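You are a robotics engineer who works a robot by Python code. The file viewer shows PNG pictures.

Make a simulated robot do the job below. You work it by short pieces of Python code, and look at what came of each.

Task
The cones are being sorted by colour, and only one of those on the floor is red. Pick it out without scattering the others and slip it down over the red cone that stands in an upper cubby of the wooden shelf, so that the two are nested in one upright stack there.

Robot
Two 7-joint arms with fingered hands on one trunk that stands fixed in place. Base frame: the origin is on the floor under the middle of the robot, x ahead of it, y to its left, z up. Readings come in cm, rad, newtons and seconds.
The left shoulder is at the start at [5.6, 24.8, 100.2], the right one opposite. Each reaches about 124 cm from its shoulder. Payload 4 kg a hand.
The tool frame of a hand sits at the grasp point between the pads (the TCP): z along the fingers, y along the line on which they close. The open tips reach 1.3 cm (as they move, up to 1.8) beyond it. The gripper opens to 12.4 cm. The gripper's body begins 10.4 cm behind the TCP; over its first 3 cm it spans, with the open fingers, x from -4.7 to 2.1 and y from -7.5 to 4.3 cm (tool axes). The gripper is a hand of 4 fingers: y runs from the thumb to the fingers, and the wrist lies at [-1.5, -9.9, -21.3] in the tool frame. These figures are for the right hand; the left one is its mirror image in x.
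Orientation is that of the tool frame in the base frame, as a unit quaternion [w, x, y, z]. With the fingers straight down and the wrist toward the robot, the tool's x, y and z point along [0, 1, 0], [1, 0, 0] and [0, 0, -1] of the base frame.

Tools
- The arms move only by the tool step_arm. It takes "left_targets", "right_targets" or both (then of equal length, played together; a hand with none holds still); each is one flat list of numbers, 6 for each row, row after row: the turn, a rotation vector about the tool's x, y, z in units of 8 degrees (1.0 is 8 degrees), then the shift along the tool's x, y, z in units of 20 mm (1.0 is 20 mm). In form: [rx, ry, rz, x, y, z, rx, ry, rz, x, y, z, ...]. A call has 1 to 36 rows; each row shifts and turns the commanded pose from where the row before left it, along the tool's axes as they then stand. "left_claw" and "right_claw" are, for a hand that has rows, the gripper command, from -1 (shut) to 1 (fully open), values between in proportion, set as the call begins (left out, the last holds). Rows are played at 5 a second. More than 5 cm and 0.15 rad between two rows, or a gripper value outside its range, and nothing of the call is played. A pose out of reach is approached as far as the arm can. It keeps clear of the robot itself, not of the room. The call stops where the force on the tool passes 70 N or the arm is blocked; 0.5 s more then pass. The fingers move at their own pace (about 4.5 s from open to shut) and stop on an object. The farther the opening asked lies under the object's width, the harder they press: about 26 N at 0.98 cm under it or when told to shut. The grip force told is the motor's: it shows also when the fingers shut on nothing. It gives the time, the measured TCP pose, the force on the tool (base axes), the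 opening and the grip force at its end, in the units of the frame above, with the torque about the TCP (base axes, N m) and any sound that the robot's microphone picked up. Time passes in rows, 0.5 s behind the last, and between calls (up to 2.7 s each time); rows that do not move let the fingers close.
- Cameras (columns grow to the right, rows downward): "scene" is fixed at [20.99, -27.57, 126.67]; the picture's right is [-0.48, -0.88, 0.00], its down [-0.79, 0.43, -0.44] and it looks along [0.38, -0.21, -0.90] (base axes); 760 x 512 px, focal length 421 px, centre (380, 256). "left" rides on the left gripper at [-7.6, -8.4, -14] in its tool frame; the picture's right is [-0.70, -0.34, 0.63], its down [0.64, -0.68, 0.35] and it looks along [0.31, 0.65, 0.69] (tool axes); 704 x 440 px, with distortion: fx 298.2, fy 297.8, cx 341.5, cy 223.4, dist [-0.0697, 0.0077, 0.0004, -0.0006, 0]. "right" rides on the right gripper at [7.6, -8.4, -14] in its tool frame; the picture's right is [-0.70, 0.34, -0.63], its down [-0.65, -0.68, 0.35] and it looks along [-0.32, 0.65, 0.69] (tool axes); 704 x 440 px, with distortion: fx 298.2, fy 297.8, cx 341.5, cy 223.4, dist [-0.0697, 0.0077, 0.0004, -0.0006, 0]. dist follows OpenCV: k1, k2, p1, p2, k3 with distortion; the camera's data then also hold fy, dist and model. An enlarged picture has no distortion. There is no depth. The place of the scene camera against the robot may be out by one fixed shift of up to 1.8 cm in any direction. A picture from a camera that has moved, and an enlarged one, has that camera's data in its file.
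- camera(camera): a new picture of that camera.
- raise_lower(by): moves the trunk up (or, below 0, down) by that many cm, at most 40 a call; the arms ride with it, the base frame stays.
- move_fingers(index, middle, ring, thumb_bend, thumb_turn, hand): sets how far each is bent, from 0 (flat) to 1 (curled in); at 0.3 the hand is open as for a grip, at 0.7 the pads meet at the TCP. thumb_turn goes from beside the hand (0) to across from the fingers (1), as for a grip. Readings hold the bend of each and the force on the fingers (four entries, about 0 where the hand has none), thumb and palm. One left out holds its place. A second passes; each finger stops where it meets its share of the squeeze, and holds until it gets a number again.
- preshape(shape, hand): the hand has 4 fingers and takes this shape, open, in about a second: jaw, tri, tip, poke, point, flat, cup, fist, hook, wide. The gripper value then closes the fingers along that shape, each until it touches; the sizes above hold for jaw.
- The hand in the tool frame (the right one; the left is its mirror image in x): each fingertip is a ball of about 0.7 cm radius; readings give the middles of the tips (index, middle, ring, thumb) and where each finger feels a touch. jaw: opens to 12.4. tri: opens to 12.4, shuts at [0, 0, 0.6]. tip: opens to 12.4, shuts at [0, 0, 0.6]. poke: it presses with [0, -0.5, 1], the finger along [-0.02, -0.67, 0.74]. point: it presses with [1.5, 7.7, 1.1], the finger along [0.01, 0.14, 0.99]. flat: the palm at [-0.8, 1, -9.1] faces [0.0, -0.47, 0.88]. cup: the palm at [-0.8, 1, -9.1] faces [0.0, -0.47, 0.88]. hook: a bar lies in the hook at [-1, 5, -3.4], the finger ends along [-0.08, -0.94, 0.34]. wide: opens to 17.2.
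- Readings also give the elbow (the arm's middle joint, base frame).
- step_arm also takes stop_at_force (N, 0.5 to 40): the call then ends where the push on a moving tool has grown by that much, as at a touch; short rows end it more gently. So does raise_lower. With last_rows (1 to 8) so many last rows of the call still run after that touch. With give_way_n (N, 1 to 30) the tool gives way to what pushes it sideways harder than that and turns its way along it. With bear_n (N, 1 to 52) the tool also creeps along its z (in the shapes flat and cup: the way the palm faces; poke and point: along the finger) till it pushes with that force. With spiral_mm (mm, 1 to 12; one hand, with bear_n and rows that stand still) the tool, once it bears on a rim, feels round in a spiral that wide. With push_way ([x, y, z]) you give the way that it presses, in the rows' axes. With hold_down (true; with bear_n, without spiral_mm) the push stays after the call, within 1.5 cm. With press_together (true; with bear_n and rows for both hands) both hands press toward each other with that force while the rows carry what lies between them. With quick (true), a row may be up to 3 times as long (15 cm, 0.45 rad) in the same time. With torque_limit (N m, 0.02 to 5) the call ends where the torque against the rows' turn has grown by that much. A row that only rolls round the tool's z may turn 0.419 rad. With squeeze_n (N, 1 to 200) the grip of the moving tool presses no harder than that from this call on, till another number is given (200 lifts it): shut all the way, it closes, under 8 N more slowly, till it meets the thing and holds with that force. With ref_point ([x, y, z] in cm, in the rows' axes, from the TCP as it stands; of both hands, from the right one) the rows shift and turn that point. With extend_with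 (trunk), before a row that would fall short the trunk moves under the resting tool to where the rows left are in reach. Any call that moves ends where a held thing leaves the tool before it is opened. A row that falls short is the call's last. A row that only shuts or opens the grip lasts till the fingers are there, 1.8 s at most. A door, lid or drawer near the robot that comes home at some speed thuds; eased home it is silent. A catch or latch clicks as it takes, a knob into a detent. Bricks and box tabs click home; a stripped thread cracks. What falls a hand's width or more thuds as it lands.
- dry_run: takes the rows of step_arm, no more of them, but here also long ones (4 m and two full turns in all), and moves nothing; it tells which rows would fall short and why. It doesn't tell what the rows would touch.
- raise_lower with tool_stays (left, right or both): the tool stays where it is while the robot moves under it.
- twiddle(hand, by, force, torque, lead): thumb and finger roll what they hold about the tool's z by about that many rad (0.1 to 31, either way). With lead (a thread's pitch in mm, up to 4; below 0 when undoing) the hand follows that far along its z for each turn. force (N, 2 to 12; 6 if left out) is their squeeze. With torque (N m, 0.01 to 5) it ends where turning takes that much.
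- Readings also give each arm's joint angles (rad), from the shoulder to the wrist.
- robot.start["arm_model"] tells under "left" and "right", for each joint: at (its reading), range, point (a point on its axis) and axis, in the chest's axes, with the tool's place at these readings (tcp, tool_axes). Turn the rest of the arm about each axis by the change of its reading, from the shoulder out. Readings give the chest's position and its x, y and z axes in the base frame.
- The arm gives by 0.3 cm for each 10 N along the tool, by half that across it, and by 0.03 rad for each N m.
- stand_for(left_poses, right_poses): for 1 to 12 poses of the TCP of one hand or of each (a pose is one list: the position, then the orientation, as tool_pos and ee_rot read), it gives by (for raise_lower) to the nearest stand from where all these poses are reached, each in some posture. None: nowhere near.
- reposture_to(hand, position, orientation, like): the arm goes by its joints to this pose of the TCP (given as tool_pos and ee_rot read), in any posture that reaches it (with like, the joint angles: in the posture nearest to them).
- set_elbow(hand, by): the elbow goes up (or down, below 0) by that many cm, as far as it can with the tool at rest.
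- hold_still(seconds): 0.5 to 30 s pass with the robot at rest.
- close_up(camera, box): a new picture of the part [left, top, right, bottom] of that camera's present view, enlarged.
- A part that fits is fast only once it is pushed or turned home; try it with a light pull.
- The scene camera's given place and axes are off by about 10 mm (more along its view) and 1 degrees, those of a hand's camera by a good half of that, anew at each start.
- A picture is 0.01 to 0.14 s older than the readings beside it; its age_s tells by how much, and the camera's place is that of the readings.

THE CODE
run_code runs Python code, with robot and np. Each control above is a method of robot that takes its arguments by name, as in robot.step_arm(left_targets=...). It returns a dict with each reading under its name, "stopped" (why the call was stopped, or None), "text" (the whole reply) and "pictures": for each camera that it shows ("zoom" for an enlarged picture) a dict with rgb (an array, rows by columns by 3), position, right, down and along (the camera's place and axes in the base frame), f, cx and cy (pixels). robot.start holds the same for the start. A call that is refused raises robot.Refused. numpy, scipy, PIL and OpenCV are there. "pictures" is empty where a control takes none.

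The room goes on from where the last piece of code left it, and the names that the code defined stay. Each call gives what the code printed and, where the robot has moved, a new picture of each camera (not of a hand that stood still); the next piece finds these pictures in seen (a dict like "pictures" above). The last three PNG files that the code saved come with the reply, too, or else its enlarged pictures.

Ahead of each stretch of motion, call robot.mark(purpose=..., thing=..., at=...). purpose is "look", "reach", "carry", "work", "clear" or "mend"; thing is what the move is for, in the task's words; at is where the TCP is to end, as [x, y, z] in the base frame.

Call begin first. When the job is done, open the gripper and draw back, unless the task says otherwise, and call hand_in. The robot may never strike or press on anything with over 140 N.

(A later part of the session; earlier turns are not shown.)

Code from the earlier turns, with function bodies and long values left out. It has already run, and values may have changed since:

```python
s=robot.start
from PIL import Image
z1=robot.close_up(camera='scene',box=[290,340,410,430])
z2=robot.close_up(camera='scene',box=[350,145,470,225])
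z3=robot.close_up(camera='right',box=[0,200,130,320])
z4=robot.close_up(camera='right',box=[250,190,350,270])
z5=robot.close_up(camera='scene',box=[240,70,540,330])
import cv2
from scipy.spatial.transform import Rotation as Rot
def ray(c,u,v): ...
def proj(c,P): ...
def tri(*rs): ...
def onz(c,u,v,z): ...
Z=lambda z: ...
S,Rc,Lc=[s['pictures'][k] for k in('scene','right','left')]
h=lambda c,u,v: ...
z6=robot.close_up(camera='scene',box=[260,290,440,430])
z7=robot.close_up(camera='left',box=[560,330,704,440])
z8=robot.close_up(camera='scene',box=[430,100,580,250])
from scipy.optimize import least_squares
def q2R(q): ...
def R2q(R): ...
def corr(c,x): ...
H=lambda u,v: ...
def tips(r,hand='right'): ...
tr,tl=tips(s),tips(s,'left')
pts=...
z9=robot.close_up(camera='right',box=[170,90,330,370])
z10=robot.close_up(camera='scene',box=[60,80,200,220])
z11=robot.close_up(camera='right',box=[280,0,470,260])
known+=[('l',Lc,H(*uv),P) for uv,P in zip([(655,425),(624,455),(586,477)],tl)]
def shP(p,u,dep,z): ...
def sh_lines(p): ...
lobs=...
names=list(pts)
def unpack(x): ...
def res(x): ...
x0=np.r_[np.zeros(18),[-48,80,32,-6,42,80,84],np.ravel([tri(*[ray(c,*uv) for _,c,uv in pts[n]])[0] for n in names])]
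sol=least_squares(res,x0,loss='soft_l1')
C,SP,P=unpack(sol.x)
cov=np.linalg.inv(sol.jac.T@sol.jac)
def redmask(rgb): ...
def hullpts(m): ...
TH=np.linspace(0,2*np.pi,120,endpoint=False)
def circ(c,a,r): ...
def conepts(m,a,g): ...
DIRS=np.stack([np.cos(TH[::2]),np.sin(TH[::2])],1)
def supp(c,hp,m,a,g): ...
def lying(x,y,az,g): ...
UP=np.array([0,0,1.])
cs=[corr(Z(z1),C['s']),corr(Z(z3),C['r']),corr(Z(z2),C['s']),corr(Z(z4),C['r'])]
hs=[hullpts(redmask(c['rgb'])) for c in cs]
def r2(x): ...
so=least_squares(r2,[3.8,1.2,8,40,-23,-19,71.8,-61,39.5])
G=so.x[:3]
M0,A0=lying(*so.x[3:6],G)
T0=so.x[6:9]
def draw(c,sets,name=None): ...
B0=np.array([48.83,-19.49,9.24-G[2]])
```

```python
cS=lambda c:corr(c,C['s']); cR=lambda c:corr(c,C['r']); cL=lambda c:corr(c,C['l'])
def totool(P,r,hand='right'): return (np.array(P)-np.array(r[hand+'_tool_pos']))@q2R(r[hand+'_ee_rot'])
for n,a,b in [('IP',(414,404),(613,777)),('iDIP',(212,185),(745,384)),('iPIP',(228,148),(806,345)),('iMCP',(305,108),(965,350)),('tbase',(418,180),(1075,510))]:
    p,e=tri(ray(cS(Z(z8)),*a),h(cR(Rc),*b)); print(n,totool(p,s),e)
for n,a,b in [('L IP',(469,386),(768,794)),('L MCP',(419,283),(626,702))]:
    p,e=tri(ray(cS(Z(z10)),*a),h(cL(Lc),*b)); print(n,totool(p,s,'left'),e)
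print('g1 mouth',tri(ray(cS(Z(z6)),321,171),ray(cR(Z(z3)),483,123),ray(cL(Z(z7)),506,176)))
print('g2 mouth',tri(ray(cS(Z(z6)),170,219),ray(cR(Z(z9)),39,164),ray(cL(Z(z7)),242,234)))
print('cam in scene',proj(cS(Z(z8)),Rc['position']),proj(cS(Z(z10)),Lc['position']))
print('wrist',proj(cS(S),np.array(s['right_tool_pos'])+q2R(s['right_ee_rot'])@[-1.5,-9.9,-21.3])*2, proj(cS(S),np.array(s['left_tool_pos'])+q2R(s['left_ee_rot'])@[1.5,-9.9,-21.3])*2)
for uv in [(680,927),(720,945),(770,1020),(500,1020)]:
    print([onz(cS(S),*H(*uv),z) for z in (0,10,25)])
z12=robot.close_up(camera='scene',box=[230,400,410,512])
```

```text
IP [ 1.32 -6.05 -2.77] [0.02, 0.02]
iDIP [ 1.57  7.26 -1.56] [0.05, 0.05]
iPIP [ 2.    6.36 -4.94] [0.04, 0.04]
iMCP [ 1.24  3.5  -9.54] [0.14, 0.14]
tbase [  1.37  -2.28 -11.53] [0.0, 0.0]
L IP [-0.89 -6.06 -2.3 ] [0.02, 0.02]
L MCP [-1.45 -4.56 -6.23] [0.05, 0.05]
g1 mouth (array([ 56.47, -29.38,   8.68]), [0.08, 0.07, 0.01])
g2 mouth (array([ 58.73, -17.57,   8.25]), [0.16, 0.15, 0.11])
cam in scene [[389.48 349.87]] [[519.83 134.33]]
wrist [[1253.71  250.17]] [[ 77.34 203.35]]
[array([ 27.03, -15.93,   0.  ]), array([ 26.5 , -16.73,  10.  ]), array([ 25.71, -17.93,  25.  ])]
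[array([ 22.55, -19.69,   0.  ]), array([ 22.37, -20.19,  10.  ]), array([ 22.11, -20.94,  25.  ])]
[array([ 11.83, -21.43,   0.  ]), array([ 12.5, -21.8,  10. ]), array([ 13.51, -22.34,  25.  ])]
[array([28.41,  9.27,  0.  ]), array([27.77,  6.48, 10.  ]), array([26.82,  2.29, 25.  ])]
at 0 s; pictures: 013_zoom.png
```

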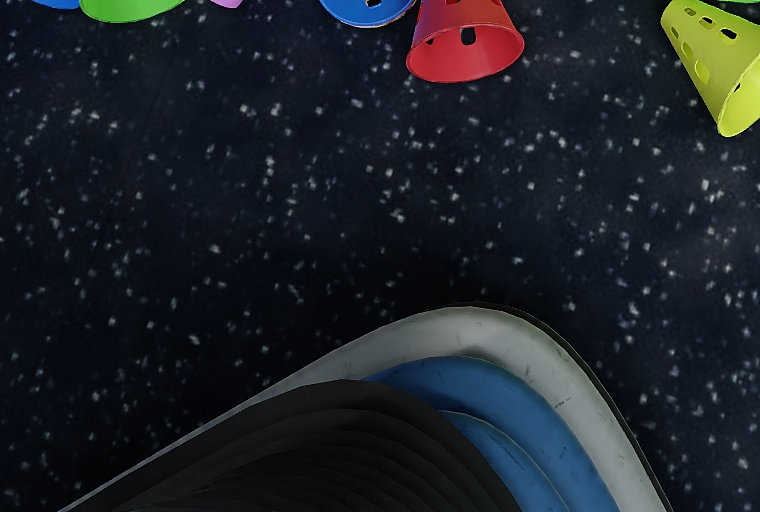

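```python
def seg(a,b,ra,rb,n=6): return [np.r_[np.array(a)*(1-t)+np.array(b)*t,ra*(1-t)+rb*t] for t in np.linspace(0,1,n)]
def handmodel(gap):
    y=gap/2+.72; k=(6.9-y)/6.1; zt=0.1+2.6*k-2.1*k*k; zf=.5+2.2*k-2.2*k*k
    d={}
    d['thumb']=seg([0,-y,zt],[0,-6.05+k*4.3,zt-2.7],.75,.85)+seg([0,-6.05+k*4.3,zt-2.7],[0,-4.56+k*2.3,-6],1.1,1.0)+seg([0,-4.56+k*2.3,-6],[0,-2.3,-11],1.4,2.0)
    f=[]
    for xt,xb,dz in((.8,.9,0),(-.9,-1.3,0),(-2.5,-3.6,-.5)):
        f+=seg([xt,y,zf+dz],[(xt+xb)/2,6.4-k*2.6,-4.5],.72,1.0)+seg([(xt+xb)/2,6.4-k*2.6,-4.5],[xb,3.5,-9.5],1,1.1)
    d['fing']=f
    d['palm']=seg([.6,2.5,-10.5],[0,-2.5,-13.5],1.6,2.2)+seg([-3.1,2.5,-10.5],[-2.5,-2.5,-13.5],1.6,2.2)
    w=np.array([-1.5,-9.9,-21.3]); ax=np.array([0,.602,.799]); e2=np.array([0,.799,-.602])
    d['fl']=[np.r_[w+ax*t+3.5*(np.cos(q)*np.array([1,0,0])+np.sin(q)*e2),.6] for t in(6,7.5) for q in TH[::10]]
    d['cam']=[np.r_[np.array([7.6,-8.4,-14])-1.5*np.array([-.32,.65,.69]),1.9]]+seg([7.6,-9.2,-15],[1.5,-7.5,-16],.9,.9)
    d['ball']=[np.r_[w,6.]]
    return {k:np.array(v) for k,v in d.items()}
def sd_cone(P,m,a,g=None,Hh=None):
    g=G if g is None else g
    v=P-m; l=v@a; r=np.linalg.norm(v-np.outer(l,a),axis=1); q=np.stack([r,l],1)
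    def ds(p0,p1):
        p0,p1=np.array(p0),np.array(p1); t=np.clip((q-p0)@(p1-p0)/((p1-p0)@(p1-p0)),0,1); return np.linalg.norm(q-p0-np.outer(t,p1-p0),axis=1)
    d=np.minimum.reduce([ds([0,0],[g[0],0]),ds([g[0],0],[g[1],g[2]]),ds([g[1],g[2]],[0,g[2]])])
    ins=(l>0)&(l<g[2])&(r<g[0]+(g[1]-g[0])*l/g[2]); return np.where(ins,-d,d)
def grasp_pose(m,a,l,roll,eps,zc=.8):
    b=np.cross(UP,a); b/=np.linalg.norm(b); c=np.cross(a,b)
    Rr=Rot.from_rotvec(a*np.radians(roll)).as_matrix(); b,c=Rr@b,Rr@c
    e=np.radians(eps); z=-c*np.cos(e)-a*np.sin(e); y=-b; x=np.cross(y,z)
    return m+a*l-z*zc,np.stack([x,y,z],1)
nrm=lambda v:np.array(v)/np.linalg.norm(v)
obst={'blue':(B0,UP),'g1':(np.array([56.47,-29.38,8.5]),-UP),'g2':(np.array([58.73,-17.57,8.5]),-UP)}
def clear(p,R,gap):
    out={}
    for k,v in handmodel(gap).items():
        W=p+v[:,:3]@R.T
        for n,(m,a) in obst.items():
            d=(sd_cone(W,m,a)-v[:,3]).min()
            if d<3.5: out[k+'-'+n]=round(d,1)
        d=(W[:,2]-v[:,3]).min()
        if d<2: out[k+'-floor']=round(d,1)
    return {k:float(v) for k,v in out.items()}
for l in (3.0,3.6):
  for eps in (0,7,14):
    for roll in (0,10,20,28):
        p,R=grasp_pose(M0,A0,l,roll,eps); gap=2*(3.8-.32*l)+1.2
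        print(l,eps,roll,p,clear(p,R,gap))
```

```text
3.0 0 0 [ 43.14 -23.79   3.53] {'thumb-blue': 0.2, 'thumb-floor': 2.0, 'fing-floor': 1.6}
3.0 0 10 [ 43.09 -23.92   3.52] {'thumb-blue': 0.5, 'fing-floor': 0.9}
3.0 0 20 [ 43.04 -24.05   3.49] {'thumb-blue': 0.6, 'fing-floor': 0.2}
3.0 0 28 [ 43.   -24.14   3.45] {'thumb-blue': 0.7, 'fing-floor': -0.3}
3.0 7 0 [ 43.22 -23.81   3.5 ] {'thumb-blue': -0.1, 'thumb-floor': 2.0, 'fing-floor': 1.5, 'cam-g2': 3.2}
3.0 7 10 [ 43.18 -23.95   3.49] {'thumb-blue': 0.2, 'fing-floor': 0.8}
3.0 7 20 [ 43.13 -24.07   3.45] {'thumb-blue': 0.6, 'fing-floor': 0.2}
3.0 7 28 [ 43.09 -24.16   3.41] {'thumb-blue': 0.7, 'fing-floor': -0.3}
3.0 14 0 [ 43.31 -23.84   3.45] {'thumb-blue': -0.6, 'thumb-floor': 2.0, 'fing-floor': 1.4, 'cam-g2': 1.4}
3.0 14 10 [ 43.26 -23.97   3.44] {'thumb-blue': -0.1, 'fing-floor': 0.7, 'cam-g2': 2.7}
3.0 14 20 [ 43.21 -24.09   3.41] {'thumb-blue': 0.4, 'fing-floor': 0.1}
3.0 14 28 [ 43.17 -24.18   3.36] {'thumb-blue': 0.7, 'fing-floor': -0.4}
3.6 0 0 [ 43.68 -23.95   3.34] {'thumb-blue': -0.3, 'thumb-floor': 1.8, 'fing-floor': 1.4}
3.6 0 10 [ 43.64 -24.09   3.33] {'thumb-blue': 0.0, 'fing-floor': 0.7}
3.6 0 20 [ 43.59 -24.21   3.3 ] {'thumb-blue': 0.1, 'fing-floor': 0.1}
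3.6 0 28 [ 43.54 -24.3    3.26] {'thumb-blue': 0.3, 'fing-floor': -0.4}
3.6 7 0 [ 43.77 -23.98   3.31] {'thumb-blue': -0.5, 'thumb-floor': 1.8, 'fing-floor': 1.3, 'cam-g2': 3.0}
3.6 7 10 [ 43.72 -24.11   3.3 ] {'thumb-blue': -0.2, 'fing-floor': 0.6}
3.6 7 20 [ 43.67 -24.24   3.26] {'thumb-blue': 0.1, 'fing-floor': 0.0}
3.6 7 28 [ 43.63 -24.33   3.22] {'thumb-blue': 0.3, 'fing-floor': -0.4}
3.6 14 0 [ 43.85 -24.01   3.26] {'thumb-blue': -0.8, 'thumb-floor': 1.8, 'fing-floor': 1.2, 'palm-g1': 3.3, 'cam-g2': 1.2}
3.6 14 10 [ 43.81 -24.13   3.25] {'thumb-blue': -0.5, 'fing-floor': 0.6, 'palm-g1': 3.4, 'cam-g2': 2.6}
3.6 14 20 [ 43.76 -24.26   3.22] {'thumb-blue': 0.1, 'fing-floor': -0.0}
3.6 14 28 [ 43.72 -24.35   3.17] {'thumb-blue': 0.3, 'fing-floor': -0.5}
at 0 s; pictures: none, as the robot has not moved
```

```python
from scipy.spatial.transform import Slerp, RotationSpline
from scipy.interpolate import CubicSpline, PchipInterpolator
def rows_of(p0,R0,poses):
    out=[]
    for p,R in poses:
        rv=Rot.from_matrix(R0.T@R).as_rotvec(); d=R0.T@(p-p0)
        out+=list(np.degrees(rv)/8)+list(d/2); p0,R0=p,R
    return [float(v) for v in out]
def line(p0,R0,p1,R1,n,ease=False):
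    rv=Rot.from_matrix(R0.T@R1).as_rotvec(); ts=np.arange(1,n+1)/n
    if ease: ts=.5*ts+.5*(ts*ts*(3-2*ts))
    return [(p0+(p1-p0)*t,R0@Rot.from_rotvec(rv*t).as_matrix()) for t in ts]
def pose(r): return np.array(r['right_tool_pos'],float),q2R(r['right_ee_rot'])
LG,EPS,ROLL=2.9,8,15
pg,Rg=grasp_pose(M0,A0,LG,ROLL,EPS)
m_t,a_t=Rg.T@(M0-pg),Rg.T@A0
def place_pose(m_t,a_t,az,mouth):
    zt=nrm(np.array([0,0,1.])-a_t*a_t[2]); Ft=np.stack([a_t,np.cross(zt,a_t),zt],1)
    zw=np.array([np.cos(np.radians(az)),np.sin(np.radians(az)),0]); Fw=np.stack([UP,np.cross(zw,UP),zw],1)
    R=Fw@Ft.T; return mouth-R@m_t,R
pp,Rp=place_pose(m_t,a_t,-25,T0+[0,0,1])
print(pg,Rg,m_t,a_t,pp,Rp,sep='\n')
p0,R0=pose(s)
print(robot.stand_for(right_poses=[list(pg)+R2q(Rg),list(pp)+R2q(Rp),list(pp+[0,0,10])+R2q(Rp)])['text'])
nS=np.array([np.cos(np.radians(SP[0])),np.sin(np.radians(SP[0])),0])
way=[(pg+[0,0,14],Rg),(pg,Rg),(pg+[0,0,14],Rg),(pp+[0,0,10]-nS*22,Rp),(pp+[0,0,10],Rp),(pp,Rp)]
d=robot.dry_run(right_targets=rows_of(p0,R0,way)); print(d)
print(np.degrees(Rot.from_matrix(R0.T@Rg).magnitude()),np.degrees(Rot.from_matrix(Rg.T@Rp).magnitude()))
```

```text
[ 43.08 -23.98   3.5 ]
[[ 0.87 -0.36 -0.34]
 [-0.23 -0.9   0.37]
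 [-0.44 -0.25 -0.86]]
[-2.87 -0.    1.2 ]
[ 0.99  0.   -0.14]
[ 71.11 -60.63  43.51]
[[ 0.13 -0.42  0.9 ]
 [-0.06 -0.91 -0.42]
 [ 0.99  0.   -0.14]]
by: -10.0
{'stopped': None, 'text': 'every row is in reach\nright fingertips at the last pose, as now bent (base frame): [[68.8, -67.1, 44.5], [68.5, -67.0, 42.8], [67.8, -66.8, 41.2], [74.1, -54.4, 43.8]]', 'every row is in reach': '', 'right fingertips at the last pose, as now bent (base frame)': [[68.8, -67.1, 44.5], [68.5, -67.0, 42.8], [67.8, -66.8, 41.2], [74.1, -54.4, 43.8]], 'pictures': {}}
111.21561621759406 110.20572181554378
at 0 s; pictures: scene
```

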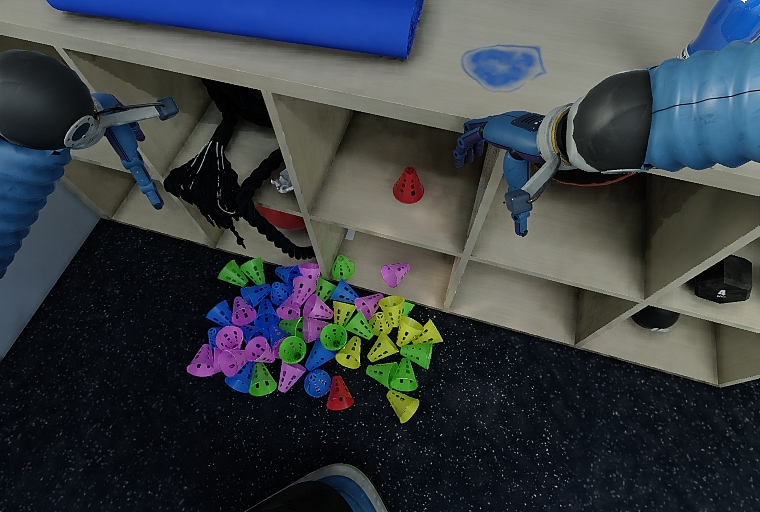

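```python
AM=s['arm_model']['right']; qa=np.array(AM['at']); rng=np.array(AM['range'])
def fk(q,r=s):
    Rm=np.eye(3);t=np.zeros(3);J=[]
    for i in range(7):
        p=np.array(AM['point'][i]);a=np.array(AM['axis'][i]);J.append((Rm@p+t,Rm@a))
        Ri=Rot.from_rotvec(a*(q[i]-qa[i])).as_matrix(); t=t+Rm@(p-Ri@p); Rm=Rm@Ri
    Cx=np.array(r['chest axes']).T;c=np.array(r['chest position'])
    return c+Cx@(Rm@AM['tcp']+t),Cx@Rm@np.array(AM['tool_axes']).T,[(c+Cx@p,Cx@a) for p,a in J]
def ik(q,p,R,r=s,it=15):
    q=q.copy()
    for _ in range(it):
        pc,Rc_,J=fk(q,r); e=np.r_[(p-pc)/30,Rot.from_matrix(R@Rc_.T).as_rotvec()]
        Jm=np.array([np.r_[np.cross(a,pc-o)/30,a] for o,a in J]).T
        q+=Jm.T@np.linalg.solve(Jm@Jm.T+1e-5*np.eye(6),e); q=np.clip(q,rng[:,0],rng[:,1])
    return q,np.linalg.norm(e)
print(fk(qa)[0],fk(qa)[2][3][0])
q=qa.copy();pc,Rc_=p0,R0
for p,R in way:
    for i,(pi,Ri) in enumerate(line(pc,Rc_,p,R,20)):
        q,e=ik(q,pi,Ri)
        if i%5==4:
            J=fk(q)[2]; print(pi,q,round(e,3),'elb',J[3][0],round(J[3][0]@nS),'wr',J[5][0],round(J[5][0]@nS))
    pc,Rc_=p,R; print()
```

```text
[ 43.24 -55.58  77.82] [ -0.3  -65.31 132.61]
[ 43.46 -47.96  62.21] [ 0.43  1.71 -0.71  2.45  0.7  -1.14  1.57] 0.0 elb [  7.26 -76.62 105.68] 59 wr [ 37.3  -45.33  84.8 ] 58
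[ 43.33 -39.97  47.31] [ 0.41  1.17 -0.76  2.28  0.57 -1.7   1.81] 0.0 elb [ 12.22 -71.75  78.7 ] 59 wr [ 42.47 -35.24  70.37] 55
[ 43.21 -31.98  32.4 ] [ 0.39  0.82 -0.81  1.95  0.55 -1.89  2.12] 0.0 elb [ 14.31 -60.96  63.82] 53 wr [ 48.02 -27.72  55.07] 54
[ 43.08 -23.98  17.5 ] [ 0.37  0.52 -0.76  1.53  0.6  -1.87  2.38] 0.0 elb [ 15.11 -48.31  54.8 ] 45 wr [ 52.65 -22.67  38.98] 53

[ 43.08 -23.98  14.  ] [ 0.38  0.49 -0.77  1.44  0.58 -1.81  2.35] 0.0 elb [ 15.56 -46.96  54.23] 44 wr [ 52.65 -22.67  35.48] 53
[ 43.08 -23.98  10.5 ] [ 0.39  0.46 -0.79  1.34  0.56 -1.75  2.33] 0.0 elb [ 16.17 -45.41  53.65] 43 wr [ 52.65 -22.67  31.98] 53
[ 43.08 -23.98   7.  ] [ 0.41  0.42 -0.8   1.23  0.54 -1.68  2.3 ] 0.0 elb [ 16.98 -43.63  53.09] 43 wr [ 52.65 -22.67  28.48] 53
[ 43.08 -23.98   3.5 ] [ 0.43  0.38 -0.82  1.11  0.53 -1.61  2.27] 0.0 elb [ 18.02 -41.55  52.57] 42 wr [ 52.65 -22.67  24.98] 53

[ 43.08 -23.98   7.  ] [ 0.41  0.42 -0.8   1.23  0.54 -1.68  2.3 ] 0.0 elb [ 16.98 -43.63  53.09] 43 wr [ 52.65 -22.67  28.48] 53
[ 43.08 -23.98  10.5 ] [ 0.39  0.46 -0.79  1.34  0.56 -1.75  2.33] 0.0 elb [ 16.17 -45.41  53.65] 43 wr [ 52.65 -22.67  31.98] 53
[ 43.08 -23.98  14.  ] [ 0.38  0.49 -0.77  1.44  0.58 -1.81  2.35] 0.0 elb [ 15.56 -46.96  54.22] 44 wr [ 52.65 -22.67  35.48] 53
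[ 43.08 -23.98  17.5 ] [ 0.37  0.52 -0.76  1.53  0.6  -1.87  2.38] 0.0 elb [ 15.1  -48.31  54.8 ] 45 wr [ 52.65 -22.67  38.98] 53

[ 46.19 -29.27  26.5 ] [ 0.3   0.66 -0.75  1.86  0.32 -1.86  2.67] 0.0 elb [ 11.39 -54.81  58.11] 47 wr [ 46.58 -23.18  49.25] 49
[ 49.29 -34.55  35.5 ] [ 0.26  0.77 -0.78  2.05 -0.04 -1.89  2.91] 0.0 elb [  9.63 -58.96  61.17] 48 wr [ 41.36 -23.35  54.65] 46
[ 52.4  -39.84  44.51] [ 0.16  0.76 -0.68  2.12 -0.5  -1.88  3.  ] 0.002 elb [  5.82 -59.    60.99] 46 wr [ 38.87 -24.34  55.98] 45
[ 55.51 -45.12  53.51] [-0.    0.56 -0.38  2.07 -1.05 -1.65  3.  ] 0.018 elb [ -1.14 -51.48  56.05] 35 wr [ 40.38 -27.13  54.99] 48

[ 59.41 -49.    53.51] [ 0.04  0.56 -0.3   2.01 -1.   -1.56  3.  ] 0.0 elb [  0.63 -51.3   55.71] 37 wr [ 44.28 -31.01  54.99] 53
[ 63.31 -52.87  53.51] [ 0.09  0.57 -0.26  1.93 -0.95 -1.5   3.  ] 0.0 elb [  3.23 -52.1   55.98] 39 wr [ 48.18 -34.88  54.99] 59
[ 67.21 -56.75  53.51] [ 0.15  0.58 -0.23  1.84 -0.91 -1.43  3.  ] 0.0 elb [  6.02 -52.7   56.3 ] 41 wr [ 52.08 -38.76  54.99] 64
[ 71.11 -60.63  53.51] [ 0.22  0.59 -0.2   1.74 -0.88 -1.35  3.  ] 0.0 elb [  9.01 -53.06  56.67] 44 wr [ 55.98 -42.64  54.99] 70

[ 71.11 -60.63  51.01] [ 0.21  0.52 -0.15  1.69 -0.94 -1.28  3.  ] 0.002 elb [  8.46 -49.97  54.78] 41 wr [ 55.98 -42.64  52.49] 70
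[ 71.11 -60.63  48.51] [ 0.2   0.43 -0.09  1.64 -1.02 -1.2   3.  ] 0.003 elb [  8.07 -46.35  52.93] 38 wr [ 55.98 -42.64  49.99] 70
[ 71.11 -60.63  46.01] [ 0.2   0.34 -0.01  1.59 -1.11 -1.1   3.  ] 0.005 elb [  7.99 -42.08  51.21] 35 wr [ 55.98 -42.64  47.49] 70
[ 71.11 -60.63  43.51] [ 0.21  0.23  0.1   1.54 -1.22 -0.99  3.  ] 0.011 elb [  8.42 -36.89  49.71] 32 wr [ 55.98 -42.64  44.99] 70
at 0 s; pictures: none, as the robot has not moved
```

```python
def ik_q2(q0,p,R,q2,r=s):
    def f(x):
        pc,Rc_,J=fk(x,r); return np.r_[(p-pc)/30,Rot.from_matrix(R@Rc_.T).as_rotvec(),x[1]-q2]
    o=least_squares(f,q0); return o.x,o.cost
for az in (-15,-30,-45,-60):
  for dz in (1,11):
    p,R=place_pose(m_t,a_t,az,T0+[0,0,dz])
    for q2 in (.2,.5,.8):
        qq,c=ik_q2(q,p,R,q2); J=fk(qq)[2]; print(az,dz,qq,round(c,4),J[3][0],J[5][0],round(J[5][0]@nS,1))
for nm,P_ in (('grasp',[list(pg)+R2q(Rg)]),('place',[list(pp)+R2q(Rp)])): print(nm,robot.stand_for(right_poses=P_)['text'])
```

```text
-15 1 [ 0.17  0.2   0.2   1.57 -1.21 -0.73  2.96] 0.0 [  6.12 -35.83  49.38] [ 53.04 -45.67  44.99] 69.8
-15 1 [ 0.16  0.5  -0.13  1.57 -1.03 -1.02  3.14] 0.0 [  5.95 -49.32  54.33] [ 53.04 -45.67  44.99] 69.8
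-15 1 [ 0.29  0.8  -0.56  1.57 -0.8  -1.29  3.37] 0.0 [ 11.02 -60.76  62.99] [ 53.04 -45.67  44.99] 69.8
-15 11 [ 0.17  0.2   0.24  1.77 -1.   -0.78  2.66] 0.0 [  6.22 -35.97  49.42] [ 53.04 -45.67  54.99] 69.8
-15 11 [ 0.13  0.5  -0.02  1.77 -0.9  -1.05  2.9 ] 0.0 [  5.06 -49.65  54.51] [ 53.04 -45.67  54.99] 69.8
-15 11 [ 0.2   0.8  -0.34  1.77 -0.75 -1.29  3.14] 0.0 [  8.22 -61.24  63.16] [ 53.04 -45.67  54.99] 69.8
-30 1 [ 0.24  0.2   0.1   1.51 -1.26 -1.07  3.02] 0.0 [ 10.07 -35.48  49.51] [ 57.64 -41.33  44.99] 70.0
-30 1 [ 0.27  0.5  -0.26  1.51 -0.99 -1.36  3.17] 0.0 [ 11.05 -48.91  54.44] [ 57.64 -41.33  44.99] 70.0
-30 1 [ 0.48  0.8  -0.79  1.51 -0.63 -1.63  3.42] 0.0 [ 17.76 -60.29  64.17] [ 57.64 -41.33  44.99] 70.0
-30 11 [ 0.24  0.2   0.14  1.71 -1.15 -1.11  2.79] 0.0 [ 10.15 -35.61  49.55] [ 57.64 -41.33  54.99] 70.0
-30 11 [ 0.25  0.5  -0.15  1.71 -0.94 -1.39  2.96] 0.0 [ 10.15 -49.25  54.52] [ 57.64 -41.33  54.99] 70.0
-30 11 [ 0.38  0.8  -0.54  1.71 -0.68 -1.64  3.19] 0.0 [ 14.48 -60.8   63.71] [ 57.64 -41.33  54.99] 70.0
-45 1 [ 0.35  0.2   0.02  1.41 -1.27 -1.38  3.07] 0.0 [ 15.45 -35.19  50.22] [ 63.21 -38.32  44.99] 71.8
-45 1 [ 0.41  0.5  -0.39  1.41 -0.9  -1.67  3.22] 0.0 [ 17.32 -48.5   55.43] [ 63.21 -38.32  44.99] 71.8
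-45 1 [ 0.77  0.8  -1.15  1.41 -0.31 -1.93  3.6 ] 0.0 [ 26.8  -59.77  68.05] [ 63.21 -38.32  44.99] 71.8
-45 11 [ 0.35  0.2   0.06  1.61 -1.23 -1.41  2.86] 0.0 [ 15.39 -35.33  50.24] [ 63.21 -38.32  54.99] 71.8
-45 11 [ 0.38  0.5  -0.27  1.61 -0.94 -1.7   3.01] 0.0 [ 16.23 -48.86  55.35] [ 63.21 -38.32  54.99] 71.8
-45 11 [ 0.6   0.8  -0.77  1.61 -0.54 -1.95  3.29] 0.0 [ 21.78 -60.33  65.83] [ 63.21 -38.32  54.99] 71.8
-60 1 [ 0.48  0.2  -0.04  1.25 -1.25 -1.67  3.14] 0.0 [ 21.75 -34.98  51.85] [ 69.36 -36.86  44.99] 75.2
-60 1 [ 0.57  0.5  -0.54  1.25 -0.75 -1.95  3.32] 0.0 [ 24.28 -48.07  57.62] [ 69.36 -36.86  44.99] 75.2
-60 1 [ 1.08  0.76 -1.57  1.29  0.19 -2.09  3.87] 0.0011 [ 35.83 -58.11  74.07] [ 68.59 -37.21  45.66] 74.9
-60 11 [ 0.47  0.2   0.    1.47 -1.28 -1.69  2.93] 0.0 [ 21.36 -35.13  51.75] [ 69.36 -36.86  54.99] 75.2
-60 11 [ 0.53  0.5  -0.39  1.47 -0.89 -1.98  3.09] 0.0 [ 22.7  -48.51  57.2 ] [ 69.36 -36.86  54.99] 75.2
-60 11 [ 0.87  0.8  -1.08  1.47 -0.21 -2.21  3.51] 0.0 [ 30.   -59.84  70.5 ] [ 69.36 -36.86  54.99] 75.2
grasp by: -10.0
place by: 0.0
at 0 s; pictures: scene
```

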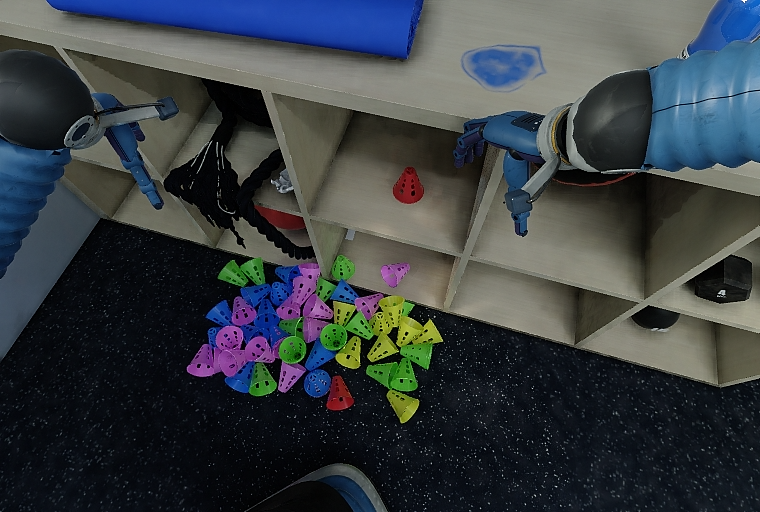

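```python
def show(r):
    print('stopped',r['stopped'])
    for k in ('time_s','right_tool_pos','right_ee_rot','right_ft_force','right_wrist_torque','right_finger_gap','right_grip_force','right_bend','right_finger forces','right_fingertips','right_joint angles','right_elbow','left_tool_pos','chest position','trunk travel left (down, up)'): print(k,r.get(k))
bL=nrm(np.cross(UP,A0)); app=nrm(UP-.25*bL)
ppre=pg+app*12
p1=ppre+[0,0,12]
path=line(p0,R0,p1,Rg,18,ease=True)
rows=rows_of(p0,R0,path); rr=np.array(rows).reshape(-1,6); print(np.linalg.norm(rr[:,:3],axis=1).max()*8*np.pi/180,np.linalg.norm(rr[:,3:],axis=1).max()*2)
d=robot.dry_run(right_targets=rows); print(d['text'])
if 'every row is in reach' in d['text']:
    robot.mark(purpose='reach',thing='the red cone on the floor',at=[float(v) for v in pg])
    r=robot.preshape(shape='tri',hand='right'); show(r)
    r=robot.step_arm(right_targets=rows_of(*pose(r),path),right_claw=0.2); show(r)
```

```text
0.13446429831671716 4.010330834824343
every row is in reach
right fingertips at the last pose, as now bent (base frame): [[40.3, -33.0, 24.8], [38.8, -32.6, 25.6], [37.5, -32.5, 26.7], [44.7, -20.5, 28.9]]
stopped None
time_s 0.9
right_tool_pos [43.57, -55.99, 77.12]
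right_ee_rot [-0.002, 0.707, 0.707, 0.0]
right_ft_force [0.2, -0.7, 0.2]
right_wrist_torque [-0.02, 0.02, -0.01]
right_finger_gap 12.4
right_grip_force 0.0
right_bend [0.3, 0.3, 0.94, 0.3, 0.98]
right_finger forces [0.1, 0.1, 0.1, 0.0, 0.1, 0.0]
right_fingertips [[0.83, 6.86, 0.47], [-0.86, 6.82, 0.47], [-2.43, -1.06, -6.43], [0.02, -6.92, 0.12]]
right_joint angles [0.478, 2.302, -0.805, 2.414, 0.901, -0.258, 1.178]
right_elbow [-0.24, -65.27, 132.39]
left_tool_pos [71.67, -14.05, 77.19]
chest position [2.04, -0.38, 101.01]
trunk travel left (down, up) [-17.1, 30.7]
stopped None
time_s 5.0
right_tool_pos [42.07, -26.79, 27.07]
right_ee_rot [-0.161, 0.953, -0.155, -0.204]
right_ft_force [0.6, -0.3, 0.0]
right_wrist_torque [-0.01, 0.01, 0.0]
right_finger_gap 7.53
right_grip_force 0.1
right_bend [0.46, 0.46, 0.95, 0.46, 0.99]
right_finger forces [0.0, 0.0, 0.0, 0.0, 0.0, 0.0]
right_fingertips [[0.91, 4.44, 0.46], [-0.85, 4.38, 0.48], [-2.35, -1.0, -6.66], [-0.02, -4.65, 0.48]]
right_joint angles [0.496, 0.744, -0.934, 1.78, 0.866, -1.901, 2.581]
right_elbow [18.42, -57.65, 62.06]
left_tool_pos [71.66, -14.04, 77.21]
chest position [2.12, -0.29, 100.93]
trunk travel left (down, up) [-17.1, 30.7]
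at 5 s; pictures: scene, right
```

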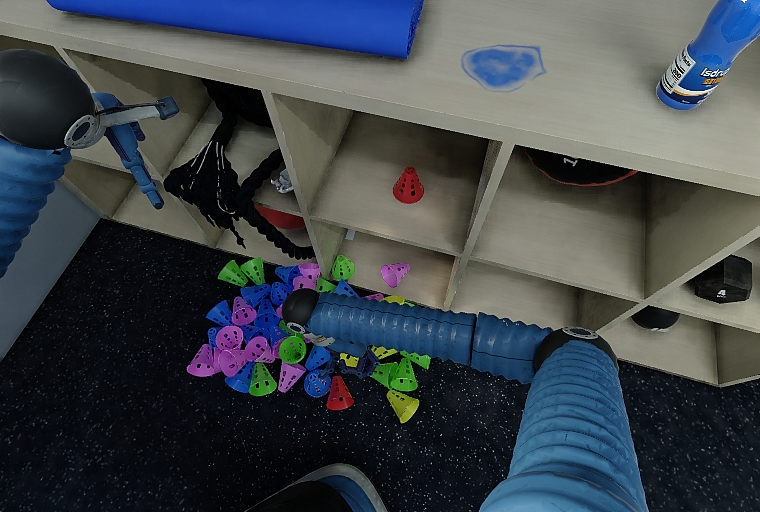

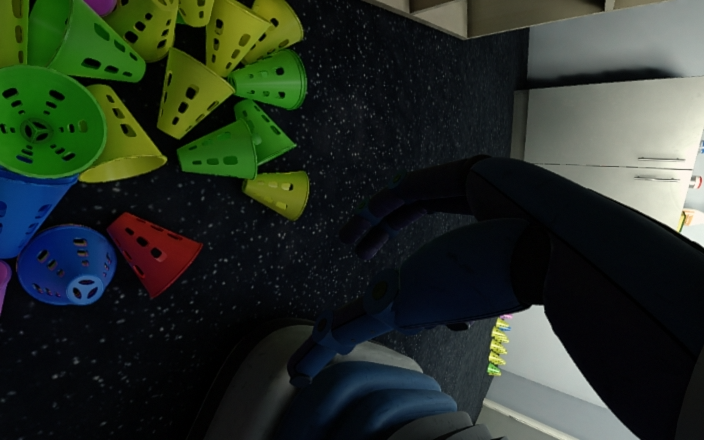

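```python
za=robot.close_up(camera='right',box=[0,170,230,330]); ra=r
draw(cR(Z(za)),[(conepts(M0,A0,G),(255,255,255)),(conepts(B0,UP,G),(255,255,0))],'a.png')
r=robot.raise_lower(by=-12); show(r); print(r['chest axes'],r['left_elbow'])
zb=robot.close_up(camera='right',box=[0,170,340,420]); rb=r
draw(cR(Z(zb)),[(conepts(M0,A0,G),(255,255,255)),(conepts(B0,UP,G),(255,255,0))],'b.png');
```

```text
stopped None
time_s 7.0
right_tool_pos [42.39, -26.83, 15.35]
right_ee_rot [-0.161, 0.953, -0.152, -0.205]
right_ft_force [0.1, 0.2, -0.6]
right_wrist_torque [0.04, 0.04, -0.03]
right_finger_gap 7.53
right_grip_force 0.1
right_bend [0.46, 0.46, 0.95, 0.46, 0.99]
right_finger forces [0.0, 0.0, 0.0, 0.0, 0.0, 0.0]
right_fingertips [[0.91, 4.44, 0.46], [-0.85, 4.38, 0.48], [-2.35, -1.0, -6.66], [-0.02, -4.65, 0.48]]
right_joint angles [0.531, 0.71, -0.738, 1.892, 0.757, -2.016, 2.536]
right_elbow [16.17, -56.78, 45.16]
left_tool_pos [71.64, -13.91, 65.42]
chest position [6.29, -0.2, 87.42]
trunk travel left (down, up) [-5.1, 42.7]
[[0.9069, 0.0011, -0.4214], [0.0, 1.0, 0.0025], [0.4214, -0.0023, 0.9069]] [54.62, 26.55, 59.61]
at 7 s; pictures: scene, right, left, a.png, b.png
```

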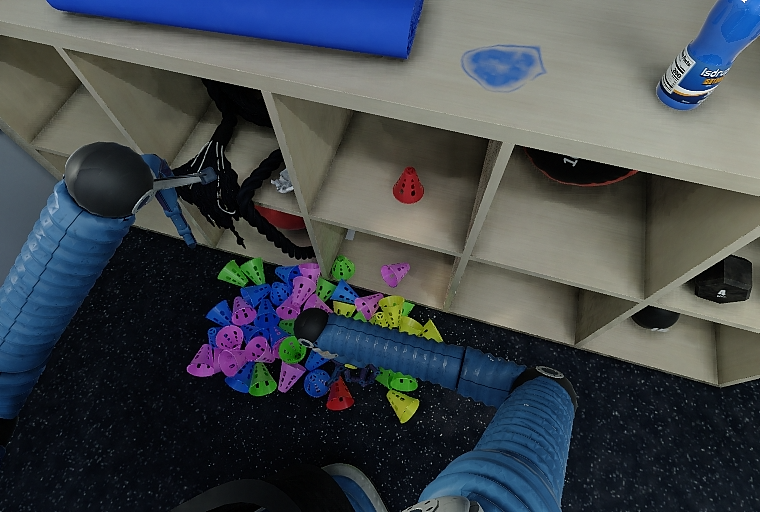

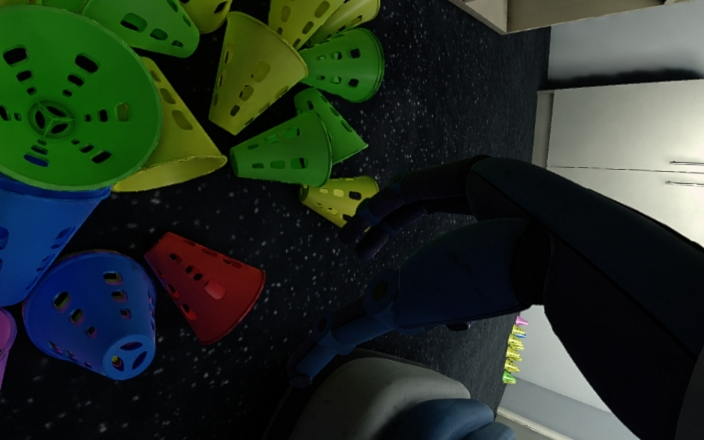

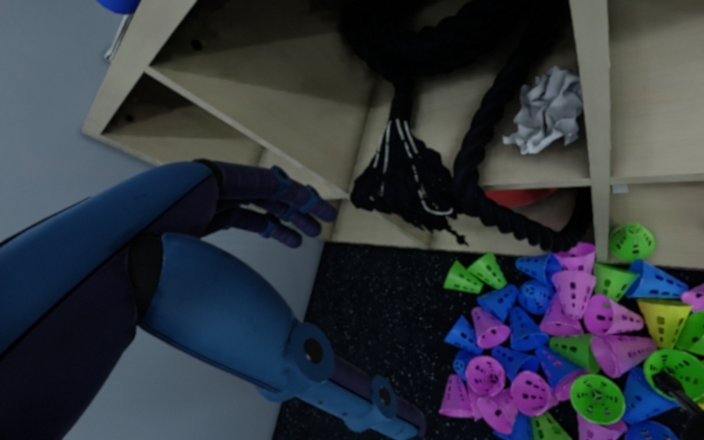

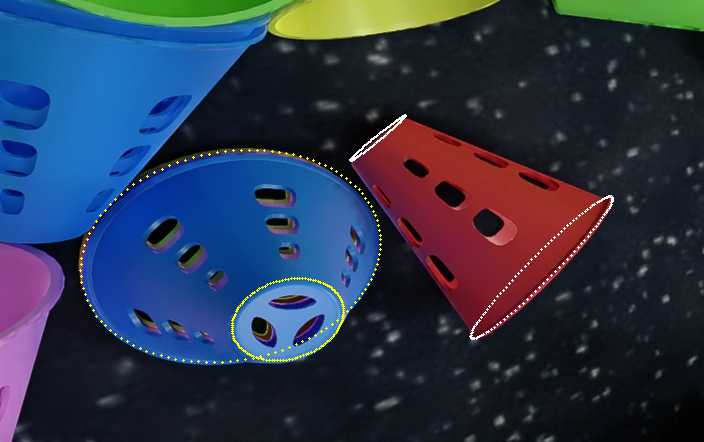

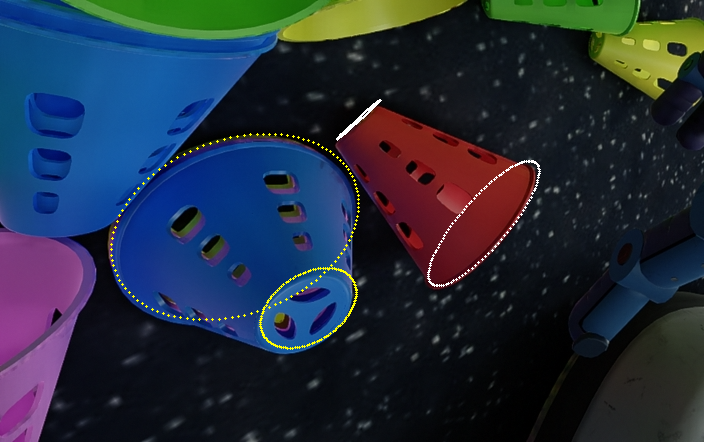

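```python
zc_=robot.close_up(camera='scene',box=[290,335,410,420])
zb=robot.close_up(camera='right',box=[0,170,340,420])
ca,cb=cR(Z(za)),cR(Z(zb))
def redmask(rgb,lo=22):
    f=cv2.GaussianBlur(rgb,(3,3),0).astype(float); m=((f[...,0]>1.7*f[...,1])&(f[...,0]>0.95*f[...,2])&(f[...,0]>lo)).astype(np.uint8)
    m=cv2.morphologyEx(m,cv2.MORPH_OPEN,np.ones((3,3),np.uint8))
    n,lab,st,_=cv2.connectedComponentsWithStats(m)
    sc=[((lab==i)&(f[...,0]>1.8*f[...,2])).sum() for i in range(1,n)]
    return (lab==1+np.argmax(sc)).astype(np.uint8)
for c in (ca,cb):
    hp=hullpts(redmask(c['rgb']))
    o=least_squares(lambda x:supp(c,hp,*lying(*x,G),G),[40.17,-22.88,-17],loss='soft_l1'); print(o.x,np.std(o.fun),np.mean(o.fun))
pc,Rc_=pose(rb)
im=draw(cS(Z(zc_)),[(tips(rb),(255,255,255)),(pc+np.array([[-3,3.2,-4],[-2.6,-.2,-4.9],[-3.3,4,-9]])@Rc_.T,(255,255,0)),(pc+circ(np.array([-2.87,-.25,.9]),a_t,3.94)[::3]@Rc_.T,(255,128,0))])
Image.fromarray((255*(im/255.)**.55).astype(np.uint8)).save('a.png')
```

```text
[ 40.14 -22.85 -16.89] 1.1038443648577227 -0.7014476811326175
[ 40.16 -22.62 -17.05] 0.6468583501986992 -0.1672466699707887
at 7 s; pictures: a.png
```

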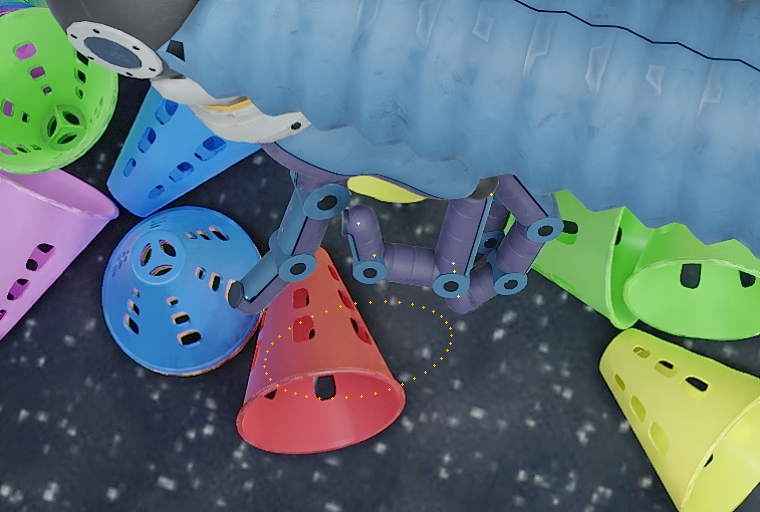

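```python
M1,A1=lying(40.15,-22.72,-17,G); B1=B0+(M1-M0)
LG=2.95
pg,Rg=grasp_pose(M1,A1,LG,ROLL,EPS,zc=.5); pg=pg+Rg[:,1]*.25
print(pg,clear(pg,Rg,7.3))
pc,Rc_=pose(r)
path=line(pc,Rc_,pg+app*4.5,Rg,5,ease=True)
print(robot.dry_run(right_targets=rows_of(pc,Rc_,path+[(pg,Rg)]))['text'])
r=robot.step_arm(right_targets=rows_of(pc,Rc_,path),right_claw=0.12); show(r)
zd=robot.close_up(camera='right',box=[60,190,420,440]); c=cR(Z(zd))
hp=hullpts(redmask(c['rgb']))
o=least_squares(lambda x:supp(c,hp,*lying(*x,G),G),[40.17,-22.88,-17],loss='soft_l1'); print(o.x,np.std(o.fun),np.mean(o.fun))
print('want',pg+app*4.5,R2q(Rg))
draw(c,[(conepts(M1,A1,G),(255,255,255)),(conepts(B1,UP,G),(255,255,0)),(tips(r),(255,0,255))],'a.png');
```

```text
[ 42.91 -23.95   3.16] {'thumb-blue': 0.4, 'fing-floor': 0.1}
every row is in reach
right fingertips at the last pose, as now bent (base frame): [[41.8, -27.8, 1.2], [40.2, -27.4, 2.0], [43.4, -24.9, 10.2], [44.3, -19.5, 3.8]]
stopped None
time_s 9.1
right_tool_pos [42.5, -24.9, 7.49]
right_ee_rot [-0.163, 0.952, -0.156, -0.206]
right_ft_force [0.1, 0.6, -0.6]
right_wrist_torque [0.01, 0.0, 0.01]
right_finger_gap 6.93
right_grip_force 0.0
right_bend [0.47, 0.48, 0.95, 0.48, 1.0]
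right_finger forces [0.0, 0.0, 0.1, 0.0, 0.1, 0.0]
right_fingertips [[0.89, 4.19, 0.56], [-0.83, 4.23, 0.47], [-2.35, -1.0, -6.66], [-0.04, -4.24, 0.49]]
right_joint angles [0.572, 0.658, -0.852, 1.726, 0.726, -1.88, 2.531]
right_elbow [18.14, -54.54, 43.94]
left_tool_pos [71.44, -13.85, 65.23]
chest position [6.26, -0.07, 87.38]
trunk travel left (down, up) [-5.1, 42.7]
[ 40.31 -22.69 -17.17] 2.913558973890051 0.840323698851251
want [ 42.59 -24.99   7.53] [-0.1622022179960552, 0.9525683596841821, -0.15450175173893196, -0.20599312929160568]
at 9 s; pictures: scene, right, a.png
```

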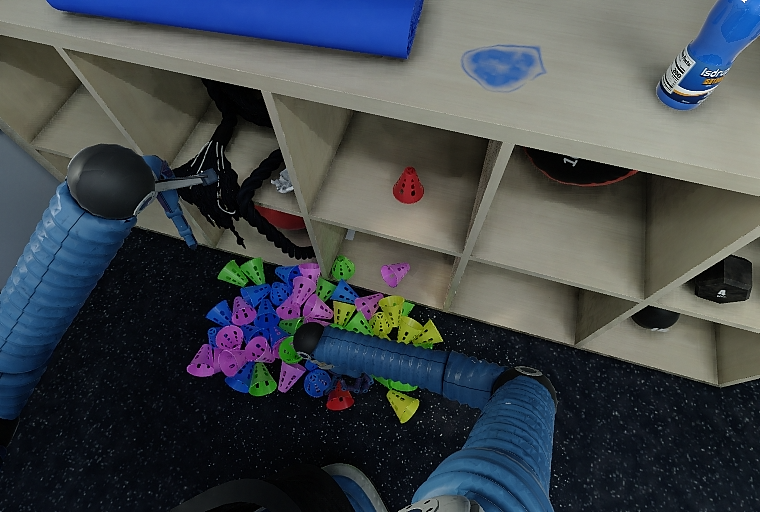

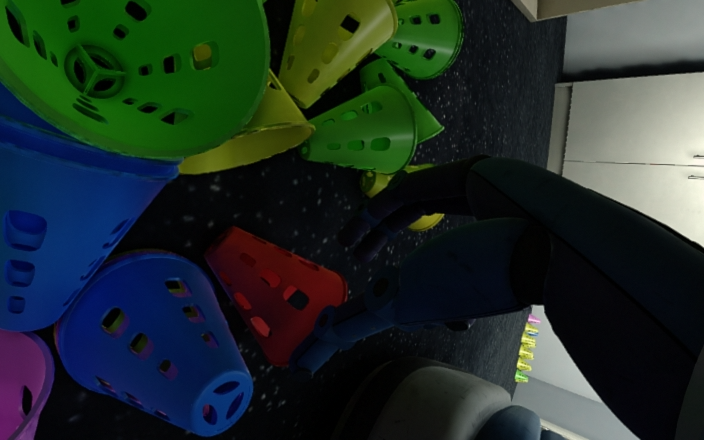

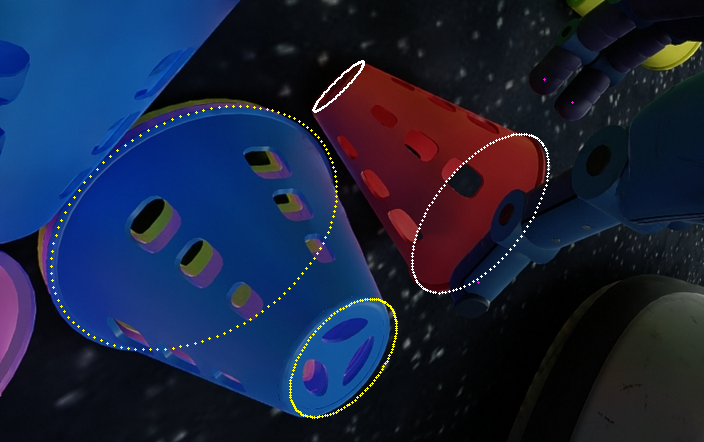

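```python
pg,Rg=grasp_pose(M1,A1,LG,ROLL,EPS,zc=.5); pg=pg+Rg[:,1]*.15+[0,0,.05]
pc,Rc_=pose(r)
r=robot.step_arm(right_targets=rows_of(pc,Rc_,line(pc,Rc_,pg,Rg,6)),stop_at_force=5); show(r)
ze=robot.close_up(camera='right',box=[160,170,480,400]); c=cR(Z(ze))
draw(c,[(conepts(M1,A1,G),(255,255,255)),(conepts(B1,UP,G),(255,255,0)),(tips(r),(255,0,255))],'a.png')
if r['stopped'] is None:
    r=robot.step_arm(right_targets=[0.]*12,right_claw=-1,squeeze_n=6); show(r); print(r['text'][-400:])
    ze=robot.close_up(camera='right',box=[160,170,480,400]); c=cR(Z(ze))
    draw(c,[(conepts(M1,A1,G),(255,255,255)),(conepts(B1,UP,G),(255,255,0)),(tips(r),(255,0,255))],'b.png')
```

```text
stopped None
time_s 11.2
right_tool_pos [42.93, -23.77, 3.35]
right_ee_rot [-0.163, 0.952, -0.155, -0.205]
right_ft_force [0.8, 1.1, 3.2]
right_wrist_torque [0.01, -0.06, 0.02]
right_finger_gap 7.05
right_grip_force 0.0
right_bend [0.47, 0.48, 0.95, 0.47, 1.0]
right_finger forces [0.0, 0.0, 0.1, 0.0, 3.0, 0.1]
right_fingertips [[0.89, 4.19, 0.56], [-0.83, 4.23, 0.47], [-2.35, -1.0, -6.66], [0.02, -4.4, 0.43]]
right_joint angles [0.581, 0.604, -0.871, 1.62, 0.686, -1.826, 2.498]
right_elbow [18.37, -51.95, 42.42]
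left_tool_pos [71.43, -13.85, 65.22]
chest position [6.25, -0.05, 87.39]
trunk travel left (down, up) [-5.1, 42.7]
stopped None
time_s 13.1
right_tool_pos [42.91, -23.82, 3.31]
right_ee_rot [-0.162, 0.953, -0.156, -0.205]
right_ft_force [0.9, 0.4, 2.2]
right_wrist_torque [-0.02, 0.01, 0.03]
right_finger_gap 5.99
right_grip_force 5.2
right_bend [0.57, 0.54, 0.99, 0.46, 1.0]
right_finger forces [1.9, 1.8, 0.1, 0.0, 4.5, 0.0]
right_fingertips [[0.77, 2.84, 0.56], [-0.88, 3.19, 0.5], [-2.4, -0.9, -7.43], [0.02, -4.4, 0.43]]
right_joint angles [0.581, 0.606, -0.871, 1.62, 0.686, -1.826, 2.499]
right_elbow [18.38, -52.29, 42.54]
left_tool_pos [71.43, -13.86, 65.2]
chest position [6.25, -0.06, 87.38]
trunk travel left (down, up) [-5.1, 42.7]
.71, 2.27, 0.59], [-0.99, 2.72, 0.53], -, [0.17, -2.57, -1.07]]
right_joint angles: [0.581, 0.606, -0.871, 1.62, 0.686, -1.826, 2.499]
right_elbow: [18.38, -52.29, 42.54]
right joints allow a turn about the tool's z of: [0.698, -6.283]
trunk travel left (down, up): [-5.1, 42.7]
chest position: [6.25, -0.06, 87.38]
chest axes: [[0.9063, 0.001, -0.4227], [0.0, 1.0, 0.0023], [0.4227, -0.002, 0.9063]]
at 13 s; pictures: scene, right, a.png, b.png
```

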